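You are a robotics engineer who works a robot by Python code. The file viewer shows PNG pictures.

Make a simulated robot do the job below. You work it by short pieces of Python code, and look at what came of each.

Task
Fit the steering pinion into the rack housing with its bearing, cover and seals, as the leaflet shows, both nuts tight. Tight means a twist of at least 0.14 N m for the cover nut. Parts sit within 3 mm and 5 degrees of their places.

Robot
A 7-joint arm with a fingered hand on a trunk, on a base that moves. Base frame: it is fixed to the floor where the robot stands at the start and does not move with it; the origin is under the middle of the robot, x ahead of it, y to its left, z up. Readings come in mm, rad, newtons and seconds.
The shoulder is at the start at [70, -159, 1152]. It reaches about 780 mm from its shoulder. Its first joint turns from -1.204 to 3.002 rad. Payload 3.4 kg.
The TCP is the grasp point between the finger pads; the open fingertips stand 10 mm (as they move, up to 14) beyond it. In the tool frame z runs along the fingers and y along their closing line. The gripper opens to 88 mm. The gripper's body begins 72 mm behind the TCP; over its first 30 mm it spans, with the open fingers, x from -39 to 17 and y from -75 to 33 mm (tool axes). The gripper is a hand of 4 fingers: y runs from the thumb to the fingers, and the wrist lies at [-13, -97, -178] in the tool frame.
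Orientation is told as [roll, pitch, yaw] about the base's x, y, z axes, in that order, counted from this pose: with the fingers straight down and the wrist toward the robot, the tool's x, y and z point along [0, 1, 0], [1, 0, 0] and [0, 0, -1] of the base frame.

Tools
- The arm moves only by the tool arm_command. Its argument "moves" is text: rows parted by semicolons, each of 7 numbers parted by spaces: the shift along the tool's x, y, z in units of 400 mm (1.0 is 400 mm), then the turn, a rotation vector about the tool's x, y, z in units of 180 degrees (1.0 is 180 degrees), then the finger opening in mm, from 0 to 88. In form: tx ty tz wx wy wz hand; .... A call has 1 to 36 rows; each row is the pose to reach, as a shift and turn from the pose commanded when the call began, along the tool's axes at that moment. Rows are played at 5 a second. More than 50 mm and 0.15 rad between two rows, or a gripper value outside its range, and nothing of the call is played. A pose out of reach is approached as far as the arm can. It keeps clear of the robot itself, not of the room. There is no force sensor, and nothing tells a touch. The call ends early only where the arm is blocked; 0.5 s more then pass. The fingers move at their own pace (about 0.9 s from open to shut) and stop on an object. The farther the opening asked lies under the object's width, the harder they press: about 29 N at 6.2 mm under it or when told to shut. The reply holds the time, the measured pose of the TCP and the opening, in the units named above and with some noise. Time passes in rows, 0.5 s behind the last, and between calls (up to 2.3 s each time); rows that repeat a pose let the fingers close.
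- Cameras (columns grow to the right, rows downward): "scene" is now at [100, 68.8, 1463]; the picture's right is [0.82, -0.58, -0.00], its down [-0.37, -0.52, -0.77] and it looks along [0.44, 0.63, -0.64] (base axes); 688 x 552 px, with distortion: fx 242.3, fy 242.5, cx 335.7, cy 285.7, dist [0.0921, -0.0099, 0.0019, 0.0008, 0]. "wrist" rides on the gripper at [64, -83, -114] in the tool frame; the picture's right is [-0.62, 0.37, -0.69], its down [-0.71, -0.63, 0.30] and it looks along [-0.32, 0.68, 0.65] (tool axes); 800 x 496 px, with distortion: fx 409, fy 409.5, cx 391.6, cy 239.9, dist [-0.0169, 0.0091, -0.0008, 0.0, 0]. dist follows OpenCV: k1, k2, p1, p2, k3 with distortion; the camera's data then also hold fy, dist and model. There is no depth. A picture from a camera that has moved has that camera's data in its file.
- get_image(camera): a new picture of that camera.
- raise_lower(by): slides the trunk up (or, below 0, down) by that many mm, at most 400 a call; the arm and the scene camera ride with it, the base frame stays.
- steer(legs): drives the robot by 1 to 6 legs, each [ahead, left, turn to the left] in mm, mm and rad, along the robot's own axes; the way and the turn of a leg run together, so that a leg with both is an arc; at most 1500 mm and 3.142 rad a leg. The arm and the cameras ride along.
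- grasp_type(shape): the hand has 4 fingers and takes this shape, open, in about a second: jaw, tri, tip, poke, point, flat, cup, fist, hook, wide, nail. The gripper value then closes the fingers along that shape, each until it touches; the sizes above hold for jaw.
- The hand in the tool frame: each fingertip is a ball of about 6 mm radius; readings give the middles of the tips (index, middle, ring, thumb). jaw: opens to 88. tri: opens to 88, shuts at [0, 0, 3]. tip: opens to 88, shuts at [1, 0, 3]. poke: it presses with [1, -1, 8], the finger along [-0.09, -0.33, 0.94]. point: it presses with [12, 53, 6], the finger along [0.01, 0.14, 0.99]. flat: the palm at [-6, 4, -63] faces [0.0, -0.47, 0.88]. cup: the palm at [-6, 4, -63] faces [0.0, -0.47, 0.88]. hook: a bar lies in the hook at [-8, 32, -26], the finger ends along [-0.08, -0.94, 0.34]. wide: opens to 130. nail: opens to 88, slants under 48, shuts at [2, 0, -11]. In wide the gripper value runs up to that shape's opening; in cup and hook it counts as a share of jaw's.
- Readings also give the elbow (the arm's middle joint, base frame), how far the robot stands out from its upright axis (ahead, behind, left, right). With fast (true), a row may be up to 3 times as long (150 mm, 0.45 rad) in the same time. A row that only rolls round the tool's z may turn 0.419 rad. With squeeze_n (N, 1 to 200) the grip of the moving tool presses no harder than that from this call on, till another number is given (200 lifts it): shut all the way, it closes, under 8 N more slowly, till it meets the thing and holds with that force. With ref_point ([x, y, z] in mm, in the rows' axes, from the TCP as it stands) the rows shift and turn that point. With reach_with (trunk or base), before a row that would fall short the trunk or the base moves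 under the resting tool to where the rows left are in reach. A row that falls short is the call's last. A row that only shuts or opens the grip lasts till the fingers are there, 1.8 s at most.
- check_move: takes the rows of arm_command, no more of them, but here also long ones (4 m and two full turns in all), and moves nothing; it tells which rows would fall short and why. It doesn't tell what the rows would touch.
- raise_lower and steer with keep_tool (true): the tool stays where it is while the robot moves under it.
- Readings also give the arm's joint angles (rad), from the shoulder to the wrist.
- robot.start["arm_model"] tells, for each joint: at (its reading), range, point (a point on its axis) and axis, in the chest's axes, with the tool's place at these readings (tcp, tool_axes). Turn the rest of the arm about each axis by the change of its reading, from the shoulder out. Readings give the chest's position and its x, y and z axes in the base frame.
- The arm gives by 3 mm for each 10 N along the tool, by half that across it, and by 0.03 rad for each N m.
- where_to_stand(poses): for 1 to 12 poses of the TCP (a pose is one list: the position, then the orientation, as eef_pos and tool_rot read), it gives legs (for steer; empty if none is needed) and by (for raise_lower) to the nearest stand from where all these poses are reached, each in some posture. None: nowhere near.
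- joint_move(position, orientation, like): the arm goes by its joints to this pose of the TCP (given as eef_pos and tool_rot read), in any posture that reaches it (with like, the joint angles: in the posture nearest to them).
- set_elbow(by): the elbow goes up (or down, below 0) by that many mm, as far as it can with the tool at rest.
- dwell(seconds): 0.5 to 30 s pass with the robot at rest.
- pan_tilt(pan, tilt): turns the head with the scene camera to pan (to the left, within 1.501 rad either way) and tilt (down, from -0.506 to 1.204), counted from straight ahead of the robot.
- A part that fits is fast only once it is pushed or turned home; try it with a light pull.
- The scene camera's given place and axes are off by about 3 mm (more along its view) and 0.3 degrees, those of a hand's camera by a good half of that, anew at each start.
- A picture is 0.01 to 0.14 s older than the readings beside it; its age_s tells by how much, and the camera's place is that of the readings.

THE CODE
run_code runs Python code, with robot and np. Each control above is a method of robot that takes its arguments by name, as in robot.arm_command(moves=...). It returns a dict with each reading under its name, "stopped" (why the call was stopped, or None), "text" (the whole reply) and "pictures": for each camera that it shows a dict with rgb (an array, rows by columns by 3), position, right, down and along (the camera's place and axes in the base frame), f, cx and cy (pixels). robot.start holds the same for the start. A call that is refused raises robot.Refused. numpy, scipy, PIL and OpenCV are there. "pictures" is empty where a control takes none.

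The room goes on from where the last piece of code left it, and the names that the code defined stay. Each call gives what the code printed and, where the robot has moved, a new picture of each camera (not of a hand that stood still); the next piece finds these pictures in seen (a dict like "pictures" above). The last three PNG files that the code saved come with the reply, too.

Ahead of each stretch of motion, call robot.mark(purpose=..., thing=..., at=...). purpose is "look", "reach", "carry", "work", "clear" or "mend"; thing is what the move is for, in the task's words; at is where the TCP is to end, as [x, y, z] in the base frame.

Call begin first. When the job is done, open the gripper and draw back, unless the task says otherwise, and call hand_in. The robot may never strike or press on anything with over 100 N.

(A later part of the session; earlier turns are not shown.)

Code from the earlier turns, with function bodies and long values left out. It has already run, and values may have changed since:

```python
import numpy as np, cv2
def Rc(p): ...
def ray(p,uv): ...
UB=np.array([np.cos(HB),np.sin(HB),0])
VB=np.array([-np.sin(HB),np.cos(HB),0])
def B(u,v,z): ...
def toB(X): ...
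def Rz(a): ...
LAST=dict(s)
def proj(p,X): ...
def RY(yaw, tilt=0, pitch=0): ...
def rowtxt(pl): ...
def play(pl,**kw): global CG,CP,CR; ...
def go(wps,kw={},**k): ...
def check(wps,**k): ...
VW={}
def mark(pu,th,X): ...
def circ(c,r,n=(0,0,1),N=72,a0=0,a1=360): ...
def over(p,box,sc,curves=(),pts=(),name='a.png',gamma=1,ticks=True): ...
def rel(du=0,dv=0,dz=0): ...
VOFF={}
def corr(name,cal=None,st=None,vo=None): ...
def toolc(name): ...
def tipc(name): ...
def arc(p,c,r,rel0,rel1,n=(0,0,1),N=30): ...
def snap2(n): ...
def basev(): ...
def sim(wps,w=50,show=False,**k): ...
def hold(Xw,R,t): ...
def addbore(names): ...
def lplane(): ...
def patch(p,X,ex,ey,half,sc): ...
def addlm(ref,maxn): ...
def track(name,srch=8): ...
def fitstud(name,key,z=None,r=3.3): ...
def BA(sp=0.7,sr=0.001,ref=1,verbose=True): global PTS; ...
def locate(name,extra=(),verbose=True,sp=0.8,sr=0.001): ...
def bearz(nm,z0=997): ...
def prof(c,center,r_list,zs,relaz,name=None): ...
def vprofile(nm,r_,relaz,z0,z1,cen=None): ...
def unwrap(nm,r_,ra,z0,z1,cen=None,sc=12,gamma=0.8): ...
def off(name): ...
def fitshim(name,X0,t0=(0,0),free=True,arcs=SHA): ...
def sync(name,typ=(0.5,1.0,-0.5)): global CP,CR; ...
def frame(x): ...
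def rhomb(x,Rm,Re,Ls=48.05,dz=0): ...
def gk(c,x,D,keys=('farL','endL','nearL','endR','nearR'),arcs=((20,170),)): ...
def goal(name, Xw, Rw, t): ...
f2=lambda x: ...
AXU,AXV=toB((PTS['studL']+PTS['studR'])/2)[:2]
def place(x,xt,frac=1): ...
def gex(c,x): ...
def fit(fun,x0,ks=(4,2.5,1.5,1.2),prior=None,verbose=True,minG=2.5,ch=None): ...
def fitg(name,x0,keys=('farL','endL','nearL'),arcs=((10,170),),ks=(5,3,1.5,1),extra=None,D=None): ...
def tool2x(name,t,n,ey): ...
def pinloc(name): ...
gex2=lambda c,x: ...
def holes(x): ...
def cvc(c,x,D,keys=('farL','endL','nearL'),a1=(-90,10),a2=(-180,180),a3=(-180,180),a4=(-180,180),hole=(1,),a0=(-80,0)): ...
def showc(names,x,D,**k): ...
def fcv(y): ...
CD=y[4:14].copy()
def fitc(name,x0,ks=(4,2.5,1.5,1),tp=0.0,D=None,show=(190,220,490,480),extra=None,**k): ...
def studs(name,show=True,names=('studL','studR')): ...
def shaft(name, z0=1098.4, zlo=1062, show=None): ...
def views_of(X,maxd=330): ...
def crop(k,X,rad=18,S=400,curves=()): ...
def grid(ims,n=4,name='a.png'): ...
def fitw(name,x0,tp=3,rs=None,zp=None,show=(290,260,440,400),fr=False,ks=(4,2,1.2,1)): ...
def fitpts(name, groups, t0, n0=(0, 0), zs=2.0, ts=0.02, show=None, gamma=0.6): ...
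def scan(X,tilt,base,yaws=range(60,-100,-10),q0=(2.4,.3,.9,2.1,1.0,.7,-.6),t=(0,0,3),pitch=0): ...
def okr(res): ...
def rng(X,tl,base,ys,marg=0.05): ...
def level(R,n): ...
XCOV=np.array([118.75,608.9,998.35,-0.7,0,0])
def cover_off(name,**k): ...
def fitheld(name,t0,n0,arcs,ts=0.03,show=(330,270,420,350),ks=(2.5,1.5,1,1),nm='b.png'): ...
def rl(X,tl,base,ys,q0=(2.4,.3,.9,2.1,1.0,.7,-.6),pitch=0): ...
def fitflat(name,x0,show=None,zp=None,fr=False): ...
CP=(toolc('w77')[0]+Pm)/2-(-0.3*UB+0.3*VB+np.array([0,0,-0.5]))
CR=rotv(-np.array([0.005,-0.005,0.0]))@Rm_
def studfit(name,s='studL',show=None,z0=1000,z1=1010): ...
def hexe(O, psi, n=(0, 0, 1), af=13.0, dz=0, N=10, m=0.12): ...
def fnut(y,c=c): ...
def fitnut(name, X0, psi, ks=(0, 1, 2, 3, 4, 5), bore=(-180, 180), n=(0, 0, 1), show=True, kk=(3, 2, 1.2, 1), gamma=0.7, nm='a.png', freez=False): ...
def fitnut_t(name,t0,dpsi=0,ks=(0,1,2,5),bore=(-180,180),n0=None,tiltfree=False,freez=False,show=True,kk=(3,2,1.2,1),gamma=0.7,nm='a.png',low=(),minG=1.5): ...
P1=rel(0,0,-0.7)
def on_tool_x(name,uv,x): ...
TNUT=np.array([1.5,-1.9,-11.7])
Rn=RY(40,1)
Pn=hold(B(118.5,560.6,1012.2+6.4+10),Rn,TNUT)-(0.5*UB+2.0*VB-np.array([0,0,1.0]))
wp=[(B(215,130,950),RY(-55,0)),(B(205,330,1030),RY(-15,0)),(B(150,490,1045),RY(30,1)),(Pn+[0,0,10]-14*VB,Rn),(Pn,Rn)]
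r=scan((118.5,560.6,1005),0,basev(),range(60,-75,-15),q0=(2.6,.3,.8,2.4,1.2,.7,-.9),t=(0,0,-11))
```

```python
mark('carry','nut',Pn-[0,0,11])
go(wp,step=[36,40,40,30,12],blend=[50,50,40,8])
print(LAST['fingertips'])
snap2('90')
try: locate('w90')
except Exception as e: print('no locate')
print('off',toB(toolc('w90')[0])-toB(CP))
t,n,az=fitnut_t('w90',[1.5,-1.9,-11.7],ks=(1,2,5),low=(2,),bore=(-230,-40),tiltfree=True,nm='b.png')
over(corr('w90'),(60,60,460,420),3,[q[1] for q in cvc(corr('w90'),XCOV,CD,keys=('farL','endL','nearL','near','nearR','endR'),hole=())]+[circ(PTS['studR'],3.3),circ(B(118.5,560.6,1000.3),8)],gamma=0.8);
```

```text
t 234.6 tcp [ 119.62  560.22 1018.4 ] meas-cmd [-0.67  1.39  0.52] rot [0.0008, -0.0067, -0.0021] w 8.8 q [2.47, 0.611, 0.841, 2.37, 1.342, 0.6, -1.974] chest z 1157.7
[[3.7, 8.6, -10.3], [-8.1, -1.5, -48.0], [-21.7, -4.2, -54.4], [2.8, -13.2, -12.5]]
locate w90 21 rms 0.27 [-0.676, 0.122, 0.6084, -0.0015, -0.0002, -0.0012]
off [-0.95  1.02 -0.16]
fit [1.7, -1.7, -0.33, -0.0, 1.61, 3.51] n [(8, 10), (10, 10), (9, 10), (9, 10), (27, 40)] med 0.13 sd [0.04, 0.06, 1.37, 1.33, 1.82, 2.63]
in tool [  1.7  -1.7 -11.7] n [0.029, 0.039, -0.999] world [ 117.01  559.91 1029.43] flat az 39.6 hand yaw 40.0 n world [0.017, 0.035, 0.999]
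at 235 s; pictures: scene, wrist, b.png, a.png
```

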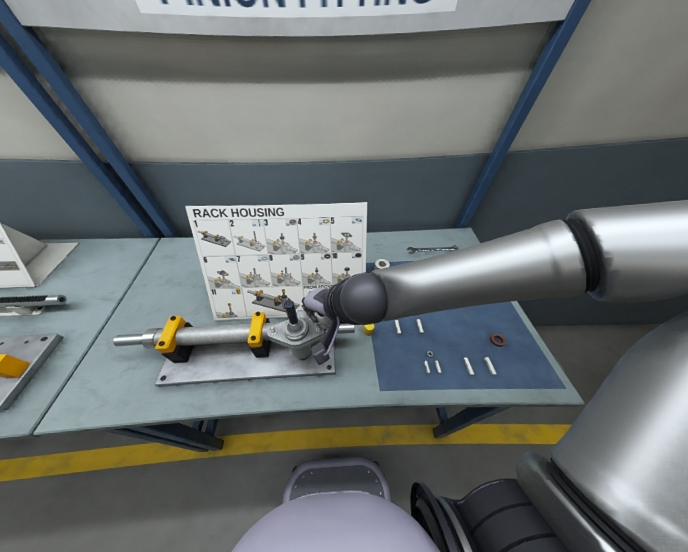

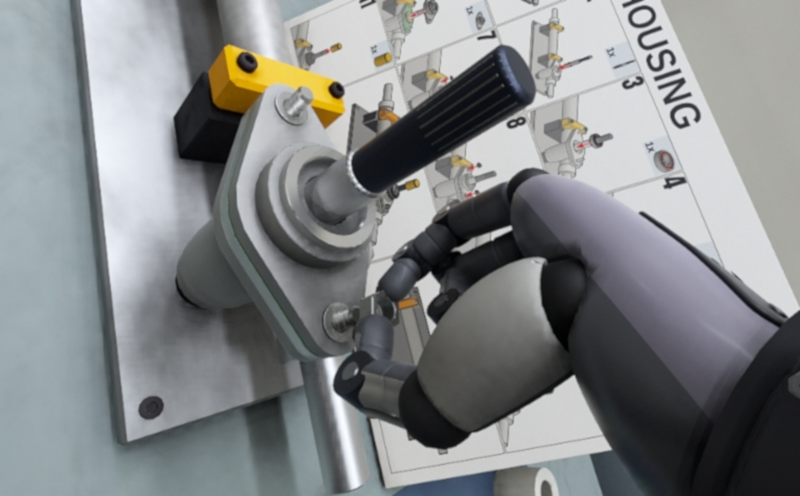

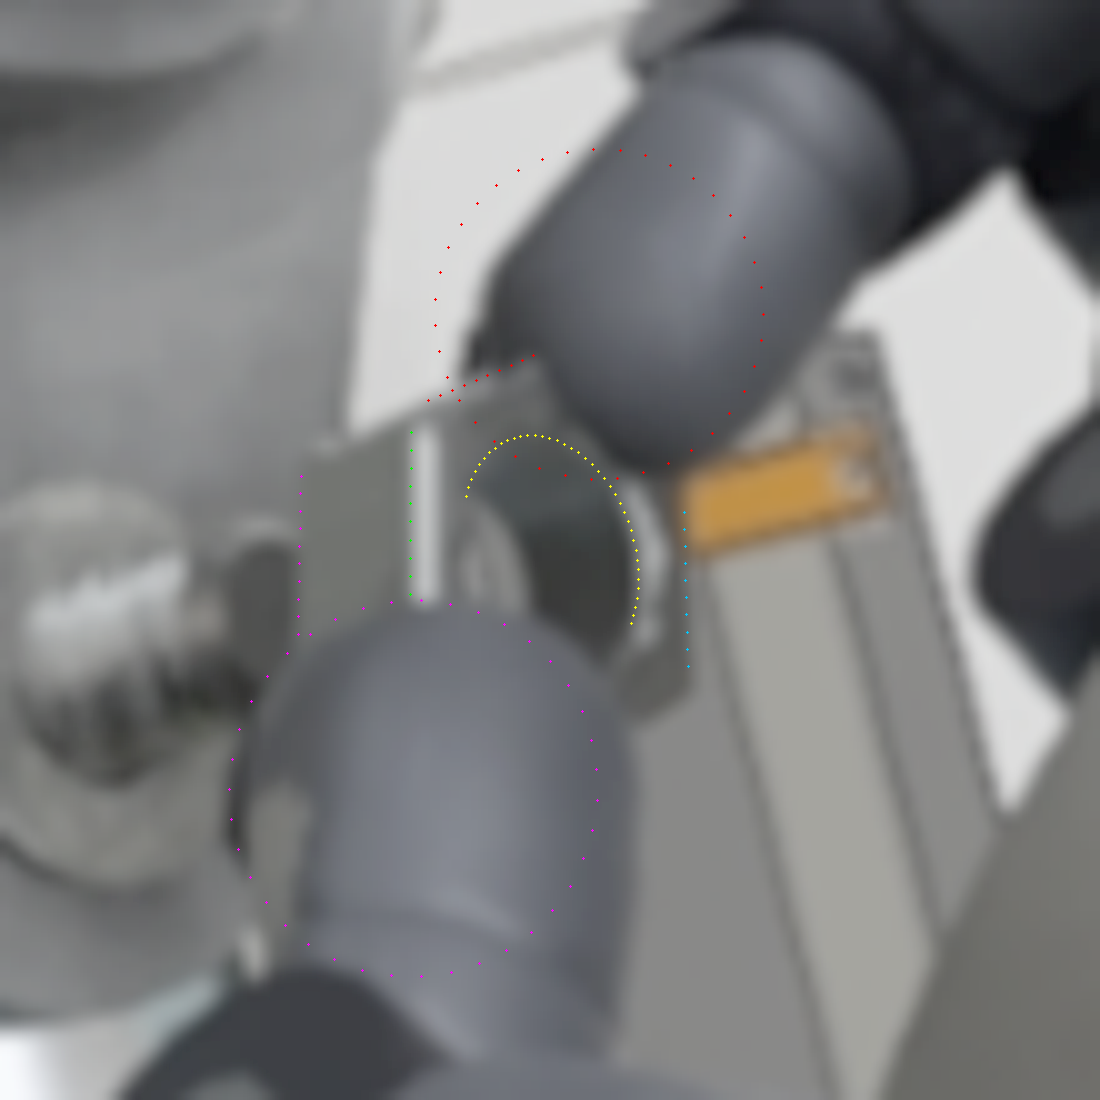

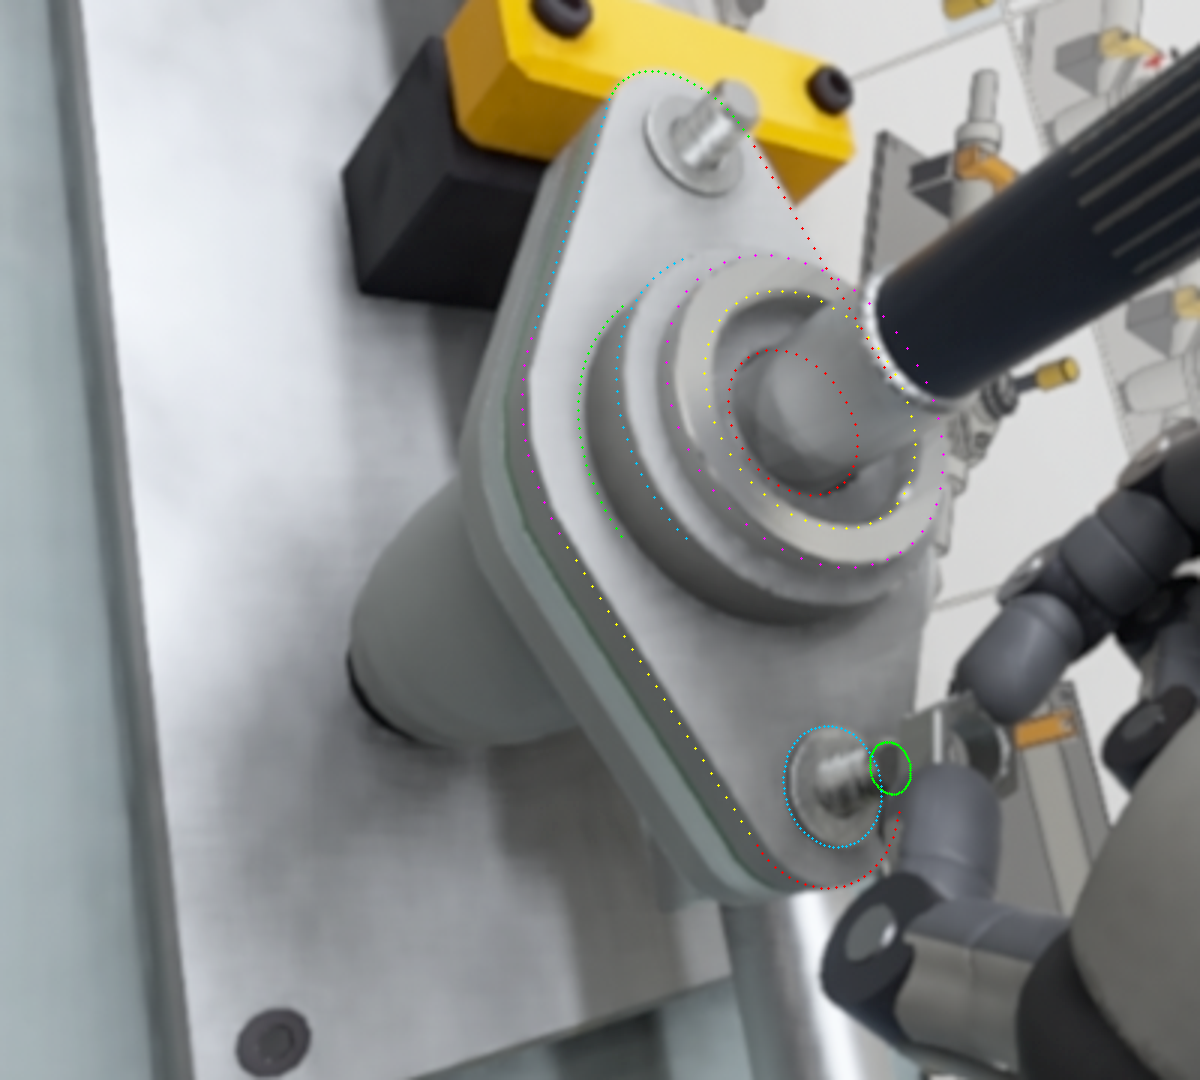

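```python
XCOV=np.array([118.75,608.85,998.9,-0.75,0,0])
def occl(c,X,cyls):
    # True where the sight line to X passes through one of the vertical cylinders (u,v,r,z0,z1)
    o=toB(c['position']);Xb=np.array([toB(x) for x in X]);ts=np.linspace(0.012,0.9,160)[:,None,None];Q=Xb+(o-Xb)*ts;m=np.zeros(len(X),bool)
    for u,v,r_,z0,z1 in cyls: m|=((np.hypot(Q[...,0]-u,Q[...,1]-v)<r_)&(Q[...,2]>z0)&(Q[...,2]<z1)).any(0)
    return m
HM=np.zeros((496,800),np.uint8)
cv2.fillPoly(HM,[np.array([(318,355),(335,325),(355,280),(385,245),(440,195),(510,160),(580,170),(800,290),(800,496),(620,496),(570,385),(470,450),(420,455),(340,425),(318,400)])],1)
EXTRA_CYL=[]
def loch(name,show=None,leaf=True,rings=True):
    if leaf:
        try: locate(name,verbose=False)
        except Exception as e: pass
    c=corr(name);cy=[(AXU,AXV,11,1000,1100),(AXU,AXV,25.5,999,1008.6),(AXU,AXV,21.5,1008,1014.0),(119,656.85,9,999.5,1013),(118.5,560.6,9,999.5,1013)]+EXTRA_CYL
    O,ex,ey,n=frame(XCOV);o=rhomb(XCOV,CD[0],CD[1]);cs=[o[k] for k in ('farL','endL','nearL','near','nearR','endR','farR','far')]
    if rings: cs+=[arc(c,O,CD[3],-75,75,N=50),arc(c,O+n*CD[4],CD[3],-80,80,N=50),arc(c,O+n*CD[6],CD[7],-180,180,N=90)]
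    keep=[]
    for k in cs:
        uv=proj(c,k);ins=(uv[:,0]>4)&(uv[:,0]<795)&(uv[:,1]>4)&(uv[:,1]<491);m=ins.copy();m[ins]&=HM[uv[ins,1].astype(int),uv[ins,0].astype(int)]==0
        m&=~occl(c,k,cy)
        idx=np.flatnonzero(m)
        for seg_ in np.split(idx,np.flatnonzero(np.diff(idx)>1)+1):
            if len(seg_)>=4: keep.append(k[seg_])
    f=lambda y:[(c,k+y[0]*UB+y[1]*VB+[0,0,y[2]],0) for k in keep]
    y=fit(f,[0,0,0],ks=(5,2.5,1.5,1),prior=lambda y:y*0.15,verbose=False)
    d=y[0]*UB+y[1]*VB+np.array([0,0,y[2]]);vo=VOFF.get(name,np.zeros(6)).copy();vo[:3]-=Rc(c).T@d;VOFF[name]=vo
    print('loch',name,'shift',y.round(2),'pts',sum(len(k) for k in keep),'tool',toB(toolc(name)[0]),'off',toB(toolc(name)[0])-toB(VW[name]['CP']))
    if show: over(corr(name),show,min(1300/(show[2]-show[0]),1100/(show[3]-show[1])),keep+[circ(SR,3.2),circ(SL,3.2)],gamma=0.8)
SR=B(118.5,560.6,1012.5);SL=B(119.1,656.85,1012.5)
for k in ('w69','w70','w78'): loch(k)
loch('w90',show=(200,60,440,380))
P,R=toolc('w90');O=P+R@[1.7,-1.7,-11.7];print(toB(O)-toB(SR))
```

```text
loch w69 shift [-0.04 -0.13  0.4 ] pts 269 tool [ 121.76  560.19 1007.21] off [ 0.74  2.21 -0.59]
loch w70 shift [ 0.07 -0.    0.13] pts 260 tool [121.65 560.14 994.87] off [ 0.89  2.06 -0.93]
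loch w78 shift [ 0.52 -1.11 -0.92] pts 127 tool [ 118.55  657.93 1026.57] off [-1.68  3.68  0.31]
loch w90 shift [ 0.39 -0.06  0.45] pts 271 tool [ 118.95  559.88 1017.25] off [-1.34  1.05 -0.62]
[-1.88 -0.65 16.47]
at 235 s; pictures: a.png
```

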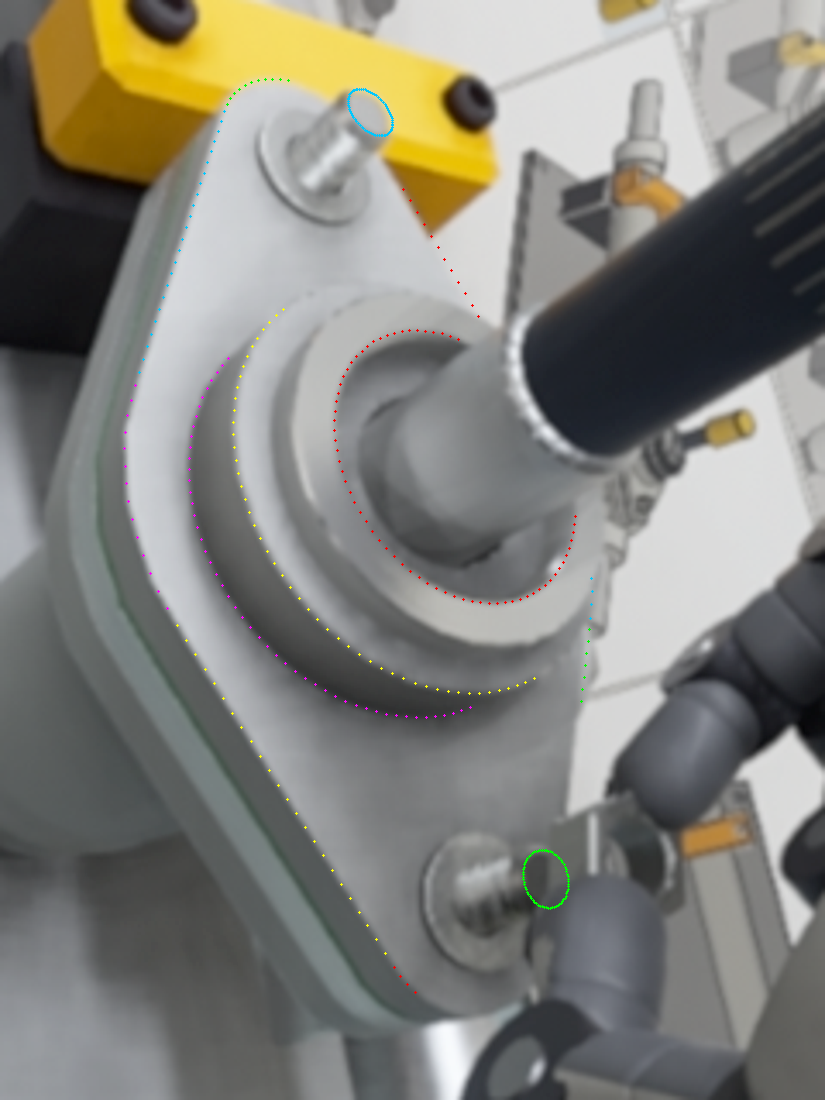

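```python
P1=rel(1.95,0.75,-3);P2=P1-[0,0,6.5]
play([(P1,CR.copy(),0),(P1-[0,0,4],CR.copy(),0),(P2,CR.copy(),0)])
snap2('91');loch('w91')
t,n,az=fitnut_t('w91',[1.7,-1.7,-11.7],ks=(1,2,5),low=(2,),bore=(-230,-40),tiltfree=True)
P,R=toolc('w91');print(toB(P+R@t)-toB(SR))
```

```text
t 235.5 tcp [ 122.65  561.76 1007.8 ] meas-cmd [ 0.41  2.18 -0.58] rot [0.0008, -0.0067, -0.0021] w 8.8 q [2.436, 0.597, 0.833, 2.365, 1.281, 0.597, -1.932] chest z 1157.7
loch w91 shift [ 0.33 -0.05  0.48] pts 260 tool [ 121.58  560.98 1007.23] off [-0.66  1.4  -1.14]
fit [1.61, -1.47, -7.14, -0.0, -12.32, -7.43] n [(7, 10), (5, 10), (2, 10), (5, 10), (27, 40)] med 0.22 sd [0.05, 0.08, 2.46, 1.33, 2.25, 3.63]
in tool [  1.61  -1.47 -11.7 ] n [-0.109, -0.071, -0.992] world [ 119.49  561.14 1018.95] flat az 32.8 hand yaw 39.9 n world [0.022, -0.141, 0.99]
[0.99 0.54 6.45]
at 236 s; pictures: scene, wrist, a.png
```

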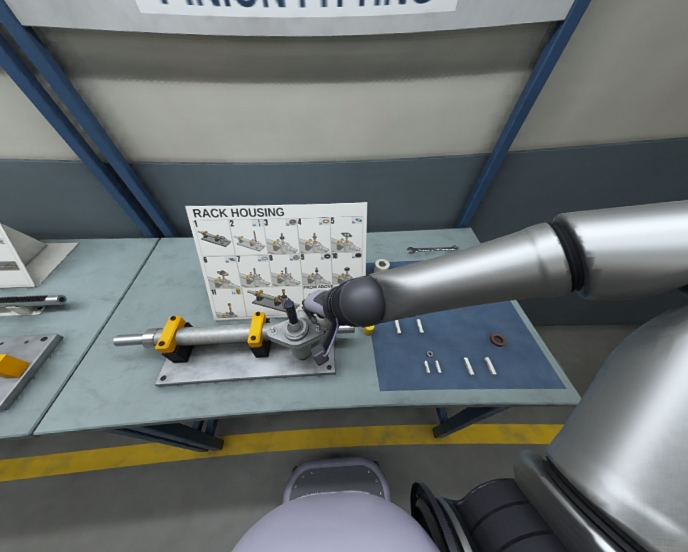

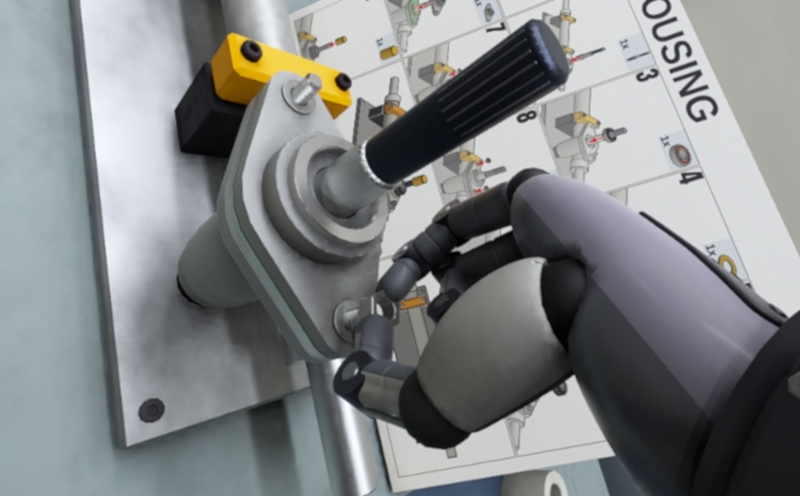

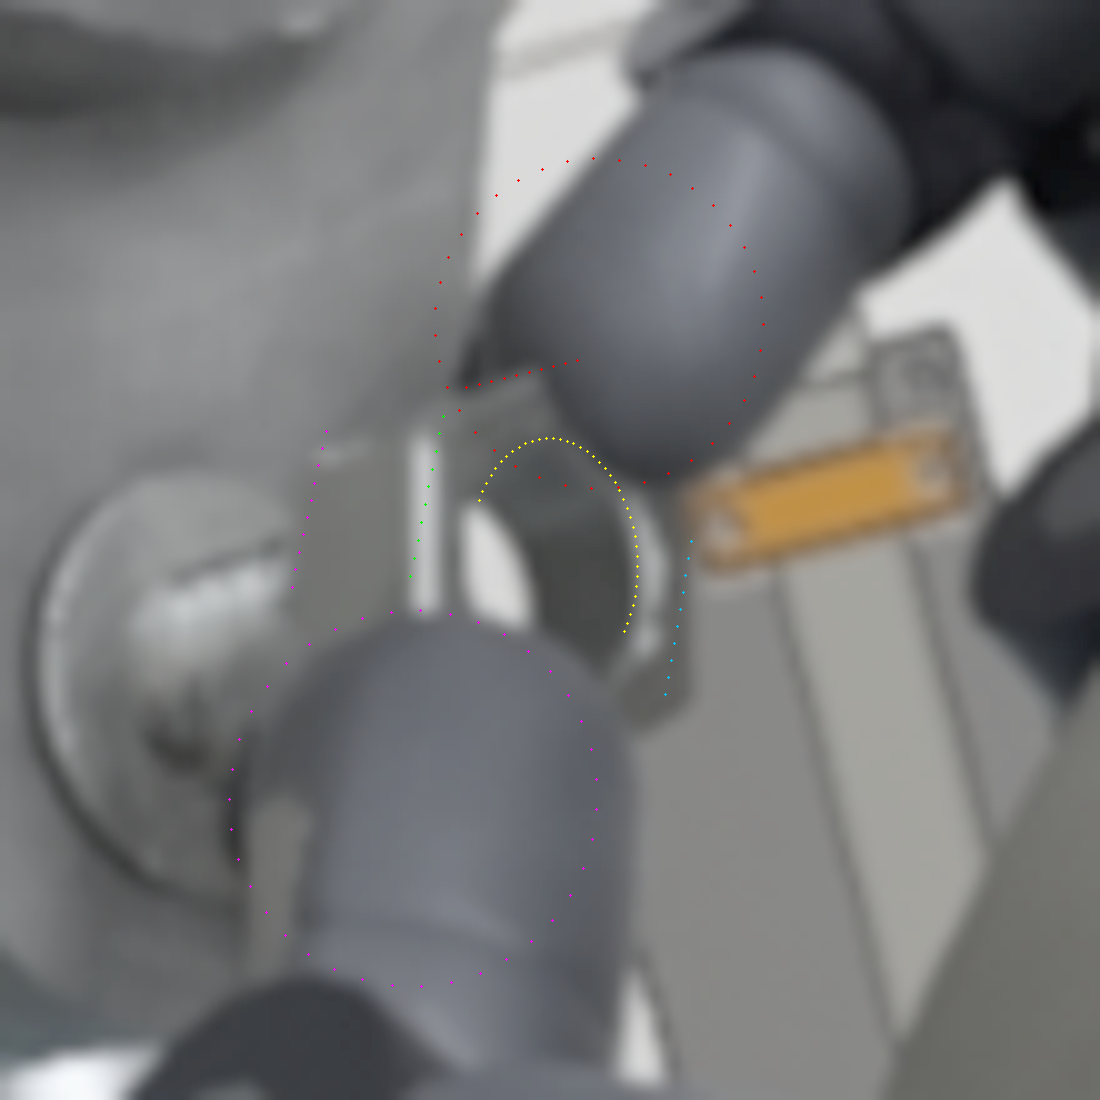

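```python
P1=rel(-0.6,-0.3,0)
mark('work','nut',P1-[0,0,3])
play([(P1-[0,0,z],CR.copy(),0) for z in (0.5,1.7,3)])
print(LAST['fingertips'])
snap2('92');loch('w92')
P,R=toolc('w92');print(toB(P+R@[1.7,-1.7,-11.7])-toB(SR))
def nutview(names,box=(325,255,435,365),sc=7,t=None,name='a.png'):
    ims=[]
    for k in names:
        P,R=toolc(k);cs=[] if t is None else [np.vstack(hexe(P+R@t,np.degrees(np.arctan2(R[:,1]@VB,R[:,1]@UB))))]
        im=over(corr(k),box,sc,cs,name=None,gamma=0.75);cv2.putText(im,k,(5,20),0,0.7,(255,255,0),2);ims.append(im)
    grid(ims,min(len(ims),2 if sc>5 else 3),name)
nutview(['w91','w92'],t=np.array([1.7,-1.7,-11.7]))
```

```text
t 236.4 tcp [ 121.57  561.73 1005.8 ] meas-cmd [-0.07  2.45  0.42] rot [0.0025, -0.0077, -0.0021] w 8.8 q [2.429, 0.595, 0.833, 2.368, 1.26, 0.599, -1.915] chest z 1157.7
[[3.7, 8.6, -10.3], [-8.1, -1.5, -48.0], [-21.7, -4.2, -54.4], [2.8, -13.2, -12.5]]
loch w92 shift [ 0.37 -0.25  0.6 ] pts 257 tool [ 120.82  561.26 1004.71] off [-0.82  1.99 -0.66]
[-0.02  0.73  3.92]
at 236 s; pictures: scene, wrist, a.png
```

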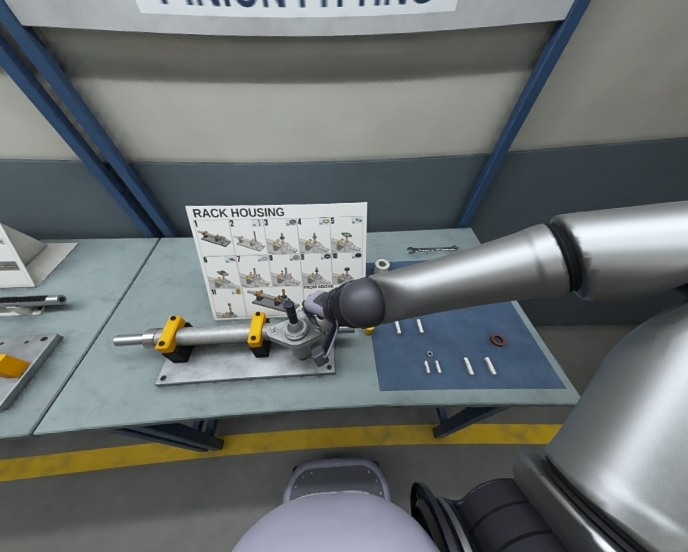

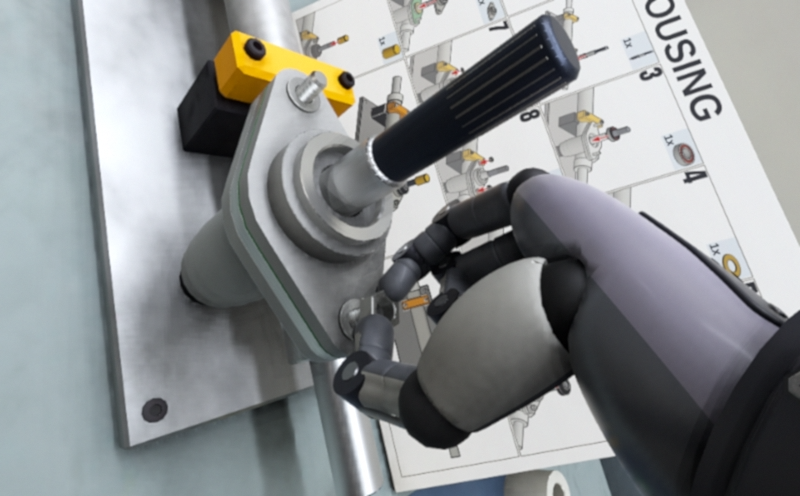

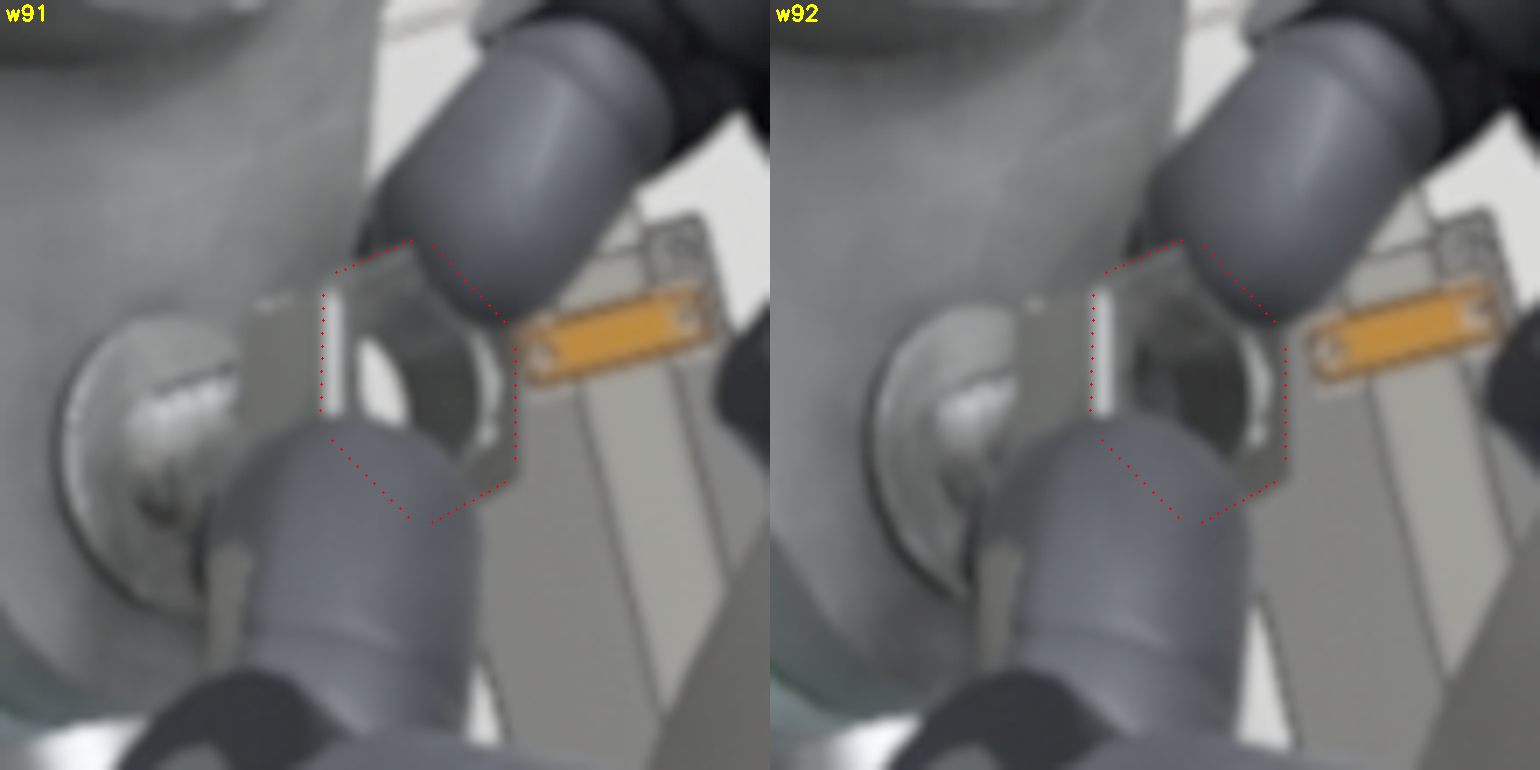

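```python
P1=rel(0,-0.3,0)
play([(P1-[0,0,z],CR.copy(),0) for z in (1.2,2.4,3.5)])
print(LAST['fingertips'])
snap2('93');loch('w93')
P,R=toolc('w93');print(toB(P+R@[1.7,-1.7,-11.7])-toB(SR))
nutview(['w92','w93'],t=np.array([1.7,-1.7,-11.7]))
```

```text
t 237.5 tcp [ 122.41  561.42 1000.1 ] meas-cmd [ 0.78  2.44 -1.78] rot [0.0008, -0.0067, -0.0021] w 8.5 q [2.417, 0.595, 0.827, 2.37, 1.232, 0.599, -1.899] chest z 1157.7
[[3.7, 8.6, -10.3], [-8.1, -1.5, -48.0], [-21.7, -4.2, -54.4], [3.2, -13.4, -11.8]]
loch w93 shift [0.39 0.16 0.32] pts 252 tool [ 120.83  560.76 1000.32] off [-0.81  1.78 -1.55]
[-0.    0.24 -0.46]
at 238 s; pictures: scene, wrist, a.png
```

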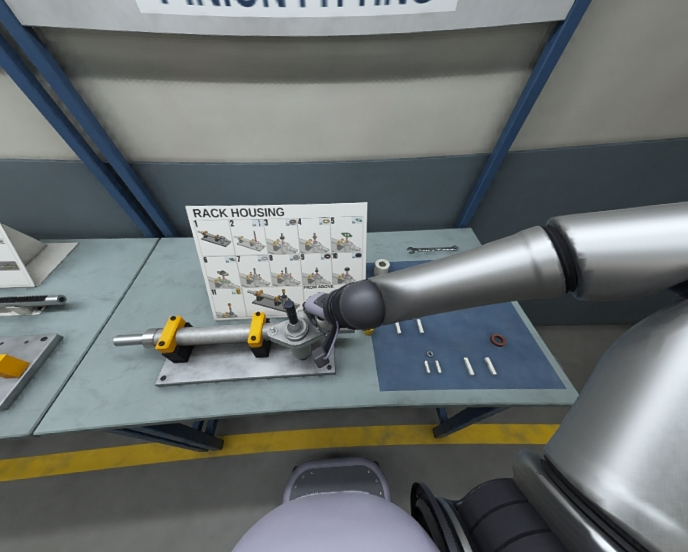

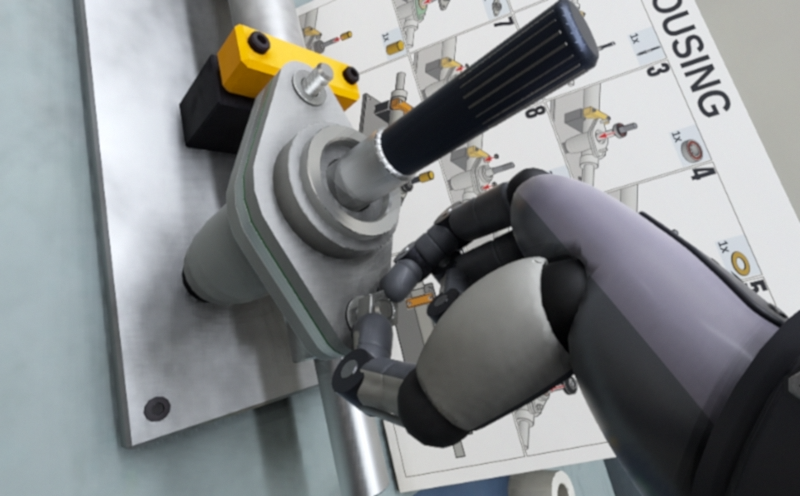

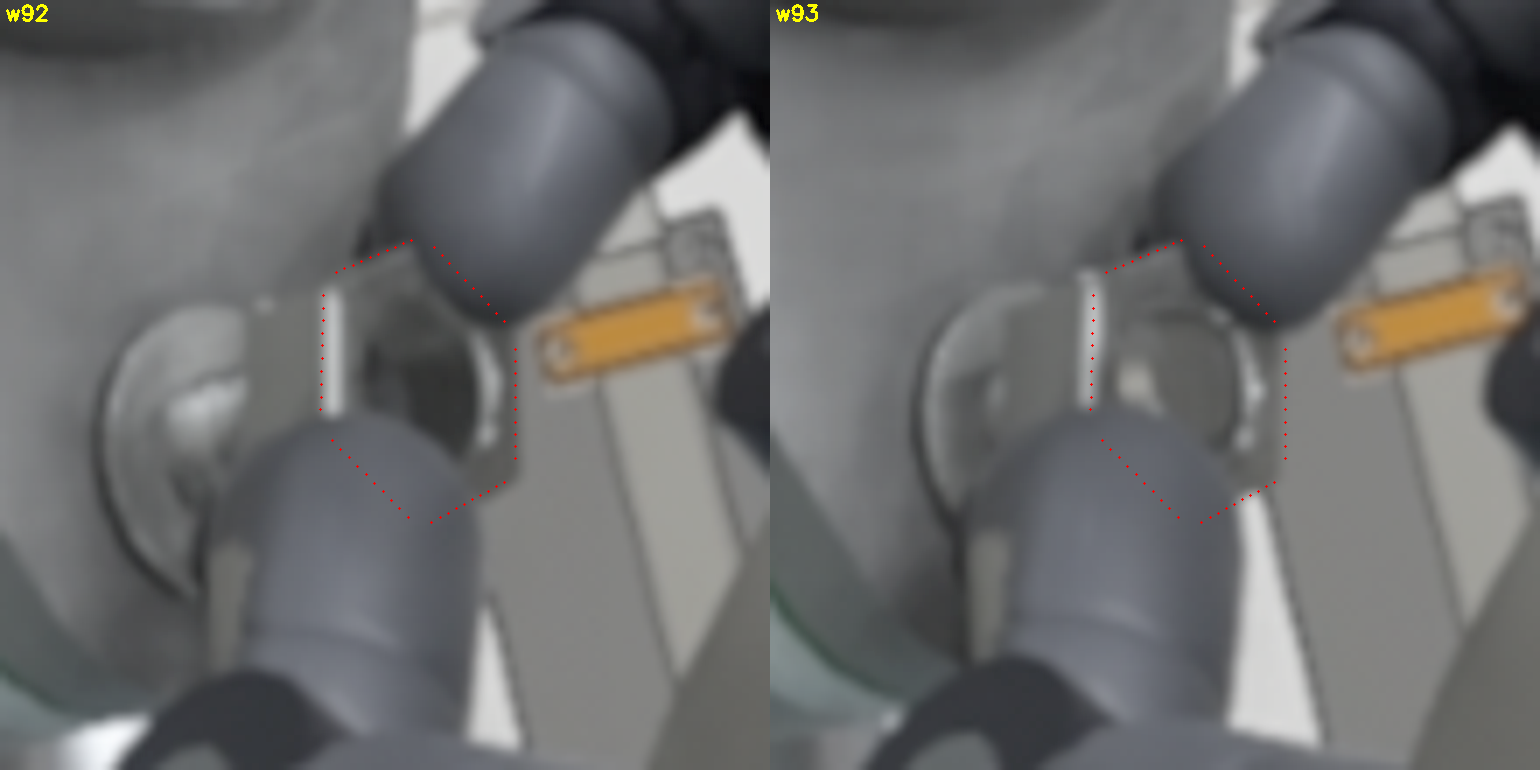

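```python
def yawof(R): return np.degrees(np.arctan2(R[:,1]@VB,R[:,1]@UB))
def turn_rows(t,dy,dz=0,g=0,step=0.14,shift=(0,0),P0=None,R0=None,ease=True):
    P0=CP if P0 is None else P0;R0=CR if R0 is None else R0
    C=P0+R0@t;tot=abs(np.radians(dy))/step
    for N in range(1,100):
        v=np.minimum(1,np.minimum((np.arange(N)+1)/2,(N-np.arange(N))/2)) if ease else np.ones(N)
        if v.sum()>=tot:break
    out=[]
    for s in np.cumsum(v)/v.sum():
        R=Rz(np.radians(dy*s))@R0;out.append((C+s*(np.array([0,0,dz])+shift[0]*UB+shift[1]*VB)-R@t,R,g))
    return out
def chk(rows): print(len(rows),robot.check_move(moves=rowtxt(rows))['text'].split('\n')[0])
TA=np.array([1.9,-1.3,-11.0])
chk(turn_rows(TA,-85,-1.5))
play(turn_rows(TA,-40,-1.5),squeeze_n=8)
print(LAST['fingertips'])
snap2('94');loch('w94')
P,R=toolc('w94');print(toB(P+R@TA)-toB(SR),'stud in tool',R.T@(SR-P))
nutview(['w93','w94'],t=np.array([1.7,-1.7,-11.7]))
```

```text
12 every row is in reach
t 239.4 tcp [ 120.26  560.51 1001.2 ] meas-cmd [-0.58  2.77  0.82] rot [0.0031, -0.0095, -0.003] w 7.2 q [2.386, 0.38, 0.979, 2.372, 1.272, 1.093, -1.107] chest z 1157.6
[[3.0, 8.1, -10.4], [-7.1, -2.3, -48.8], [-20.8, -3.5, -55.3], [1.5, -12.8, -11.2]]
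loch w94 shift [ 0.47 -0.27 -0.13] pts 265 tool [ 120.16  559.57 1000.89] off [-0.69  1.82  0.51]
[ 0.24  0.71 -0.6 ] stud in tool [  1.2   -1.54 -11.61]
at 239 s; pictures: scene, wrist, a.png
```

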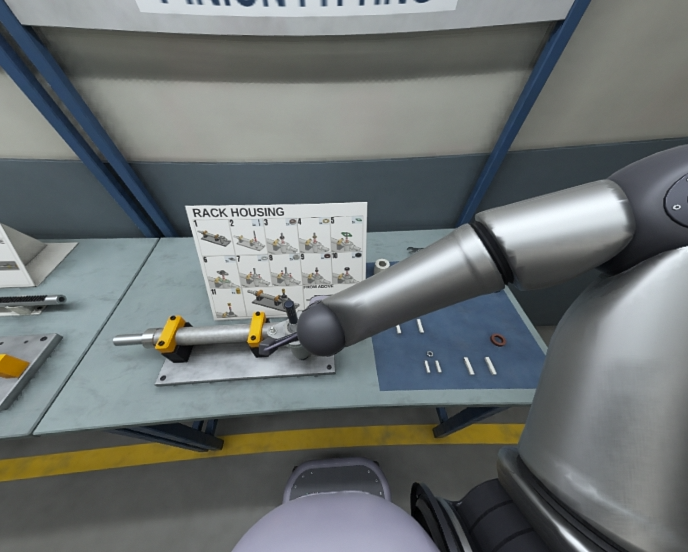

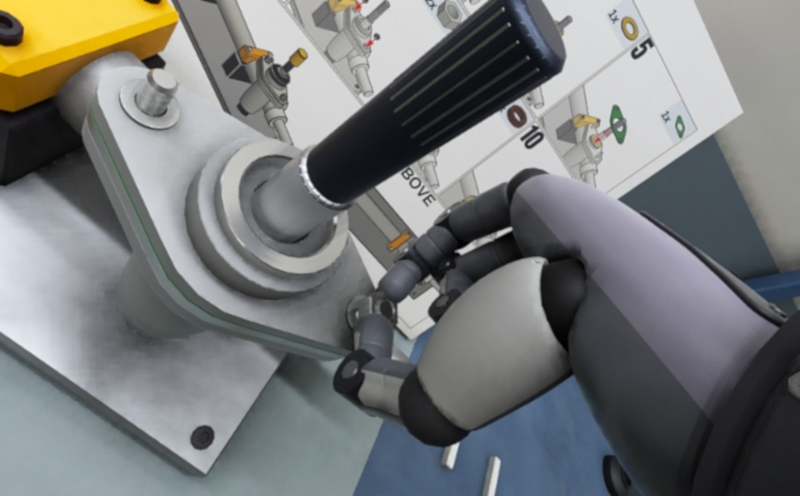

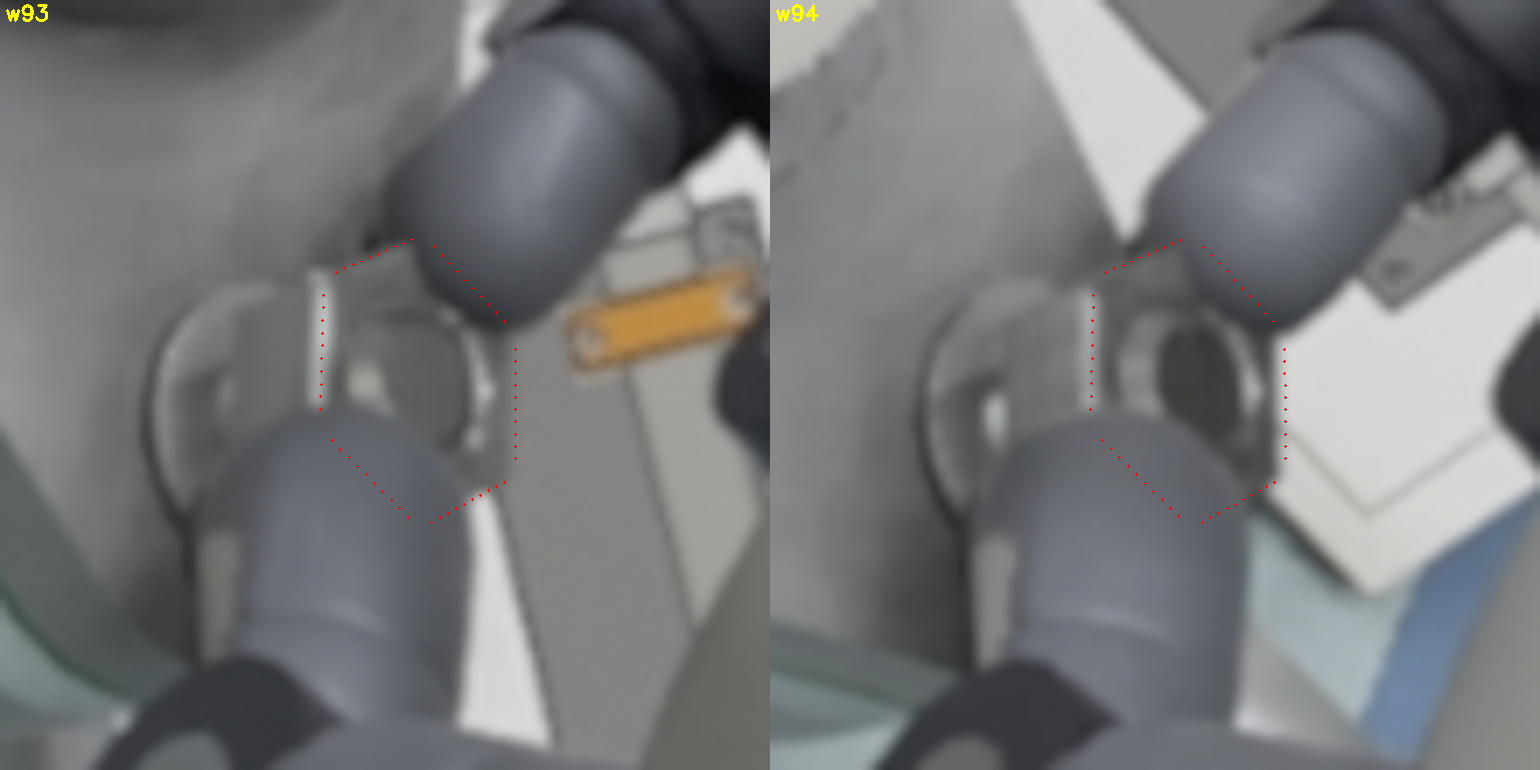

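```python
TA=np.array([1.6,-1.6,-11.0])
print(yawof(CR))
rows=turn_rows(TA,-35,0.3,0,shift=(0,-0.3))
p,R,_=rows[-1]
rows+=[(p,R,0),(p,R,20)]+turn_rows(TA,60,-0.6,20,P0=p,R0=R)
play(rows)
print(LAST['fingertips'])
snap2('95');loch('w95')
def nutw(name,S,ztop,dpsi=0,ks=(0,1,2,4,5),low=(2,),show=True,nm='a.png',kk=(3,2,1.2,1),psi=None):
    # nut on stud S: fits top height and flat azimuth (centre on the stud axis, small slack)
    c=corr(name);P,R=toolc(name);yw=yawof(R);S=toB(S);psi=yw+dpsi if psi is None else psi
    def f(y):
        O=B(S[0]+y[2],S[1]+y[3],y[0]);E=hexe(O,y[1]);E2=hexe(O,y[1],dz=-5.9)
        return [(c,E[k],0) for k in ks]+[(c,E2[k],0) for k in low]
    y=fit(f,[ztop,psi,0,0],ks=kk,prior=lambda y:y[2:4]*3,minG=1.5,verbose=False);O=B(S[0]+y[2],S[1]+y[3],y[0])
    print('nut',name,'top',y[0].round(2),'flat-hand',(y[1]-yw).round(1),'flat az',y[1].round(1),'slack',y[2:].round(2),'in tool',R.T@(O-P))
    if show:
        uv=proj(c,O)[0].round().astype(int);over(c,(uv[0]-55,uv[1]-55,uv[0]+55,uv[1]+55),10,[q[1] for q in f(y)]+[circ(B(*S),3.2)],gamma=0.75,name=nm)
    return y
y=nutw('w95',SR,1011.3)
```

```text
-5.197530553307994e-15
t 243.9 tcp [ 122.3   560.82 1000.3 ] meas-cmd [1.01 2.57 0.22] rot [0.004, -0.0088, -0.0013] w 20.0 q [2.386, 0.545, 0.895, 2.403, 1.148, 0.81, -1.541] chest z 1158.3
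[[1.9, 16.8, -10.0], [-7.0, -2.8, -40.4], [-21.6, -5.2, -46.7], [0.9, -16.9, -11.7]]
loch w95 shift [ 0.42 -0.29  0.16] pts 259 tool [120.69 559.9  999.33] off [-0.6   1.65 -0.74]
nut w95 top 1013.27 flat-hand 2.4 flat az 27.4 slack [-1.95  0.67] in tool [  3.18  -3.05 -13.92]
at 244 s; pictures: scene, wrist, a.png
```

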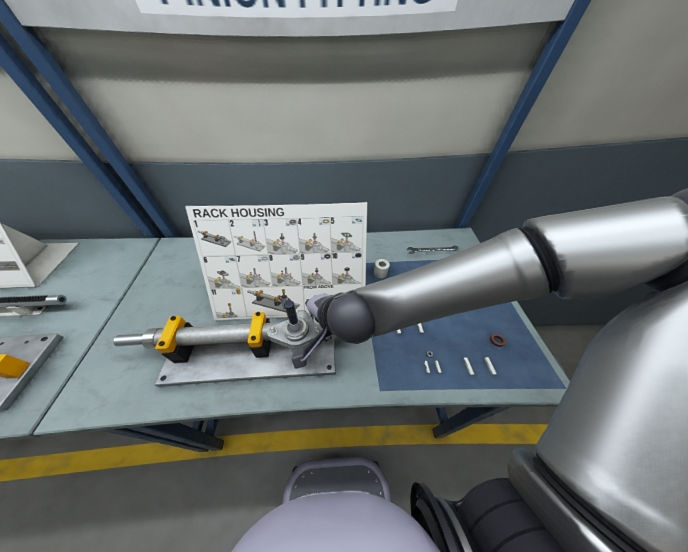

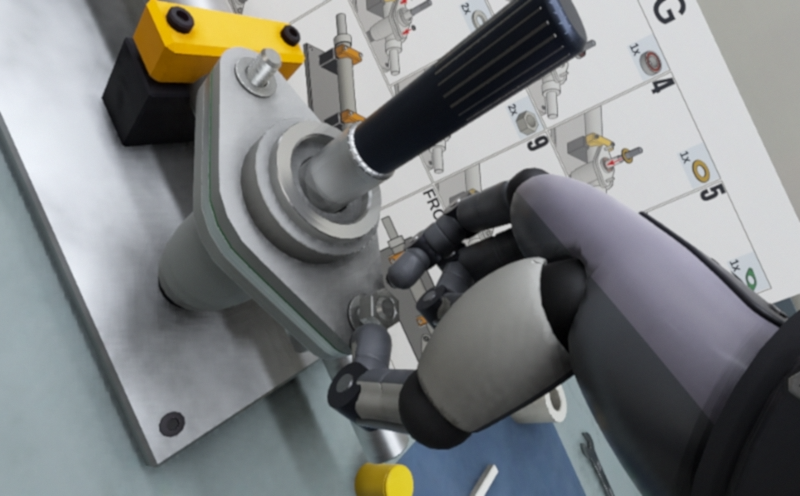

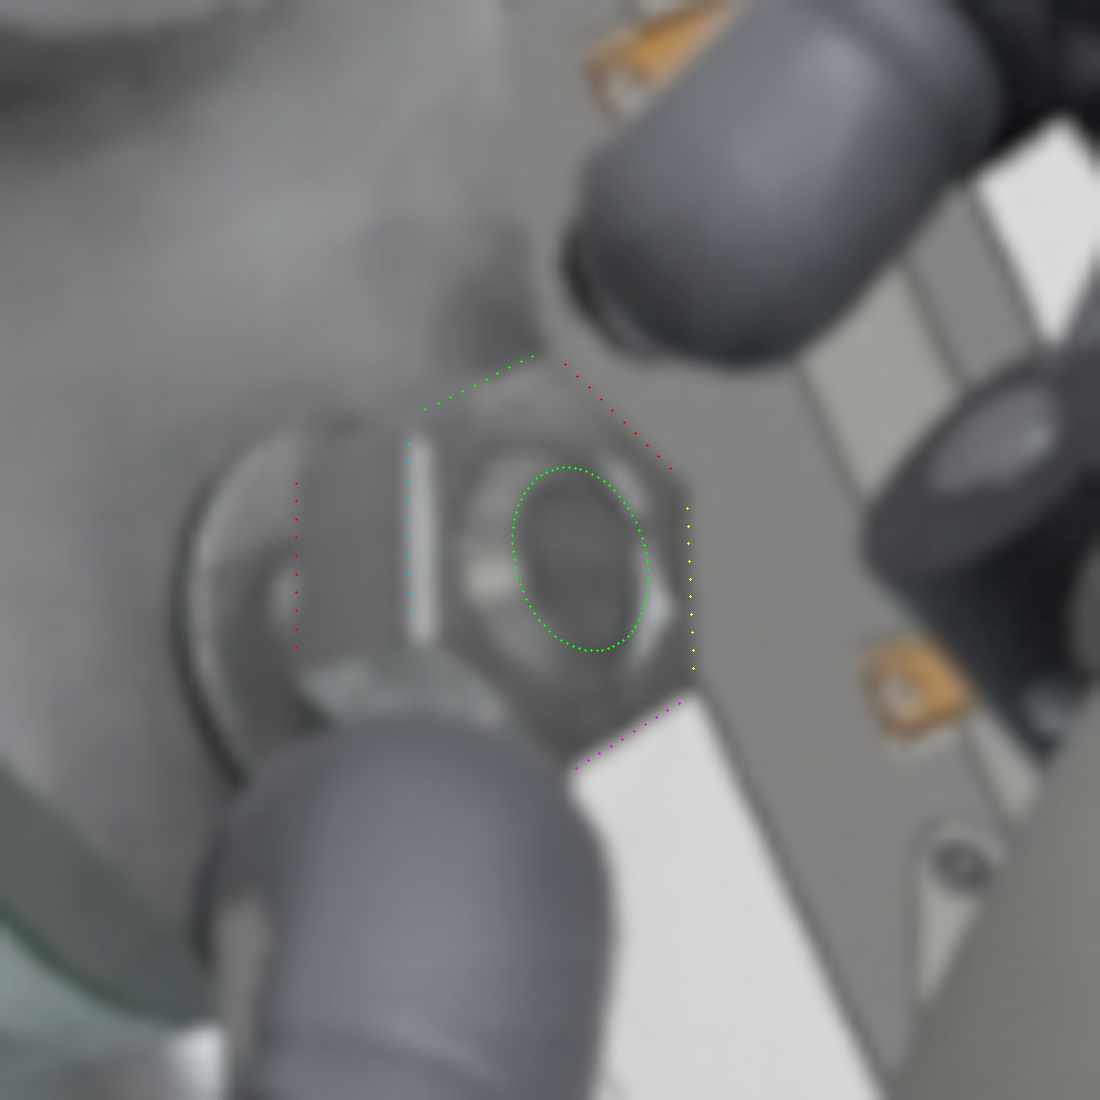

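```python
def nutw(name,S,ztop,dpsi=0,ks=(0,1,2,4,5),low=(2,),show=True,nm='a.png',kk=(3,2,1.2,1),psi=None):
    c=corr(name);P,R=toolc(name);yw=yawof(R);psi=yw+dpsi if psi is None else psi
    w=c['position']-S;w[2]=0;w/=np.linalg.norm(w);lat=np.cross([0,0,1],w)
    ctr=lambda y:np.r_[S[:2],y[0]]+lat*y[2]
    def f(y):
        O=ctr(y);E=hexe(O,y[1]);E2=hexe(O,y[1],dz=-5.9)
        return [(c,E[k],0) for k in ks]+[(c,E2[k],0) for k in low]
    y=fit(f,[ztop,psi,0],ks=kk,prior=lambda y:y[2]*1,minG=1.5,verbose=False);O=ctr(y)
    print('nut',name,'top',y[0].round(2),'flat-hand',(y[1]-yw).round(1),'flat az',y[1].round(1),'slack',y[2].round(2),'in tool',R.T@(O-P))
    if show:
        uv=proj(c,O)[0].round().astype(int);over(c,(uv[0]-55,uv[1]-55,uv[0]+55,uv[1]+55),10,[q[1] for q in f(y)]+[circ(S,3.2)],gamma=0.75,name=nm)
    return y
y=nutw('w95',SR,1011.3,show=False)
# make the tool's z exactly upright, about the nut's centre
C=CP+CR@TA;R0=RY(25,0);P0=C-R0@TA
def cycle(P0,R0,t,dy=60,dz=-0.2,gopen=20,step=0.27,back=True):
    rows=[(P0,R0,0)]+turn_rows(t,-dy,dz,0,step,P0=P0,R0=R0);p,R,_=rows[-1]
    rows+=[(p,R,gopen)]
    if back: rows+=turn_rows(t,dy,0,gopen,step,P0=p,R0=R)
    return rows
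rows=[(P0,R0,20)]
for i in range(2): rows+=cycle(rows[-1][0],rows[-1][1],TA)
print(len(rows))
try:
    play(rows)
    snap2('96');loch('w96');y=nutw('w96',SR,1011.0)
except robot.Refused as e: print('refused',e)
```

```text
nut w95 top 1011.35 flat-hand 2.3 flat az 27.3 slack -0.25 in tool [  1.93  -1.43 -12.  ]
25
t 252.3 tcp [ 122.63  560.27 1000.  ] meas-cmd [1.26 2.19 0.3 ] rot [0.0022, -0.0092, 0.0036] w 20.6 q [2.382, 0.539, 0.906, 2.402, 1.155, 0.829, -1.557] chest z 1157.1
loch w96 shift [ 0.28 -0.21  0.44] pts 261 tool [121.16 559.43 999.01] off [-0.21  1.35 -0.69]
nut w96 top 1010.97 flat-hand 12.5 flat az 37.7 slack -0.25 in tool [  2.34  -1.66 -11.98]
at 252 s; pictures: scene, wrist, a.png
```

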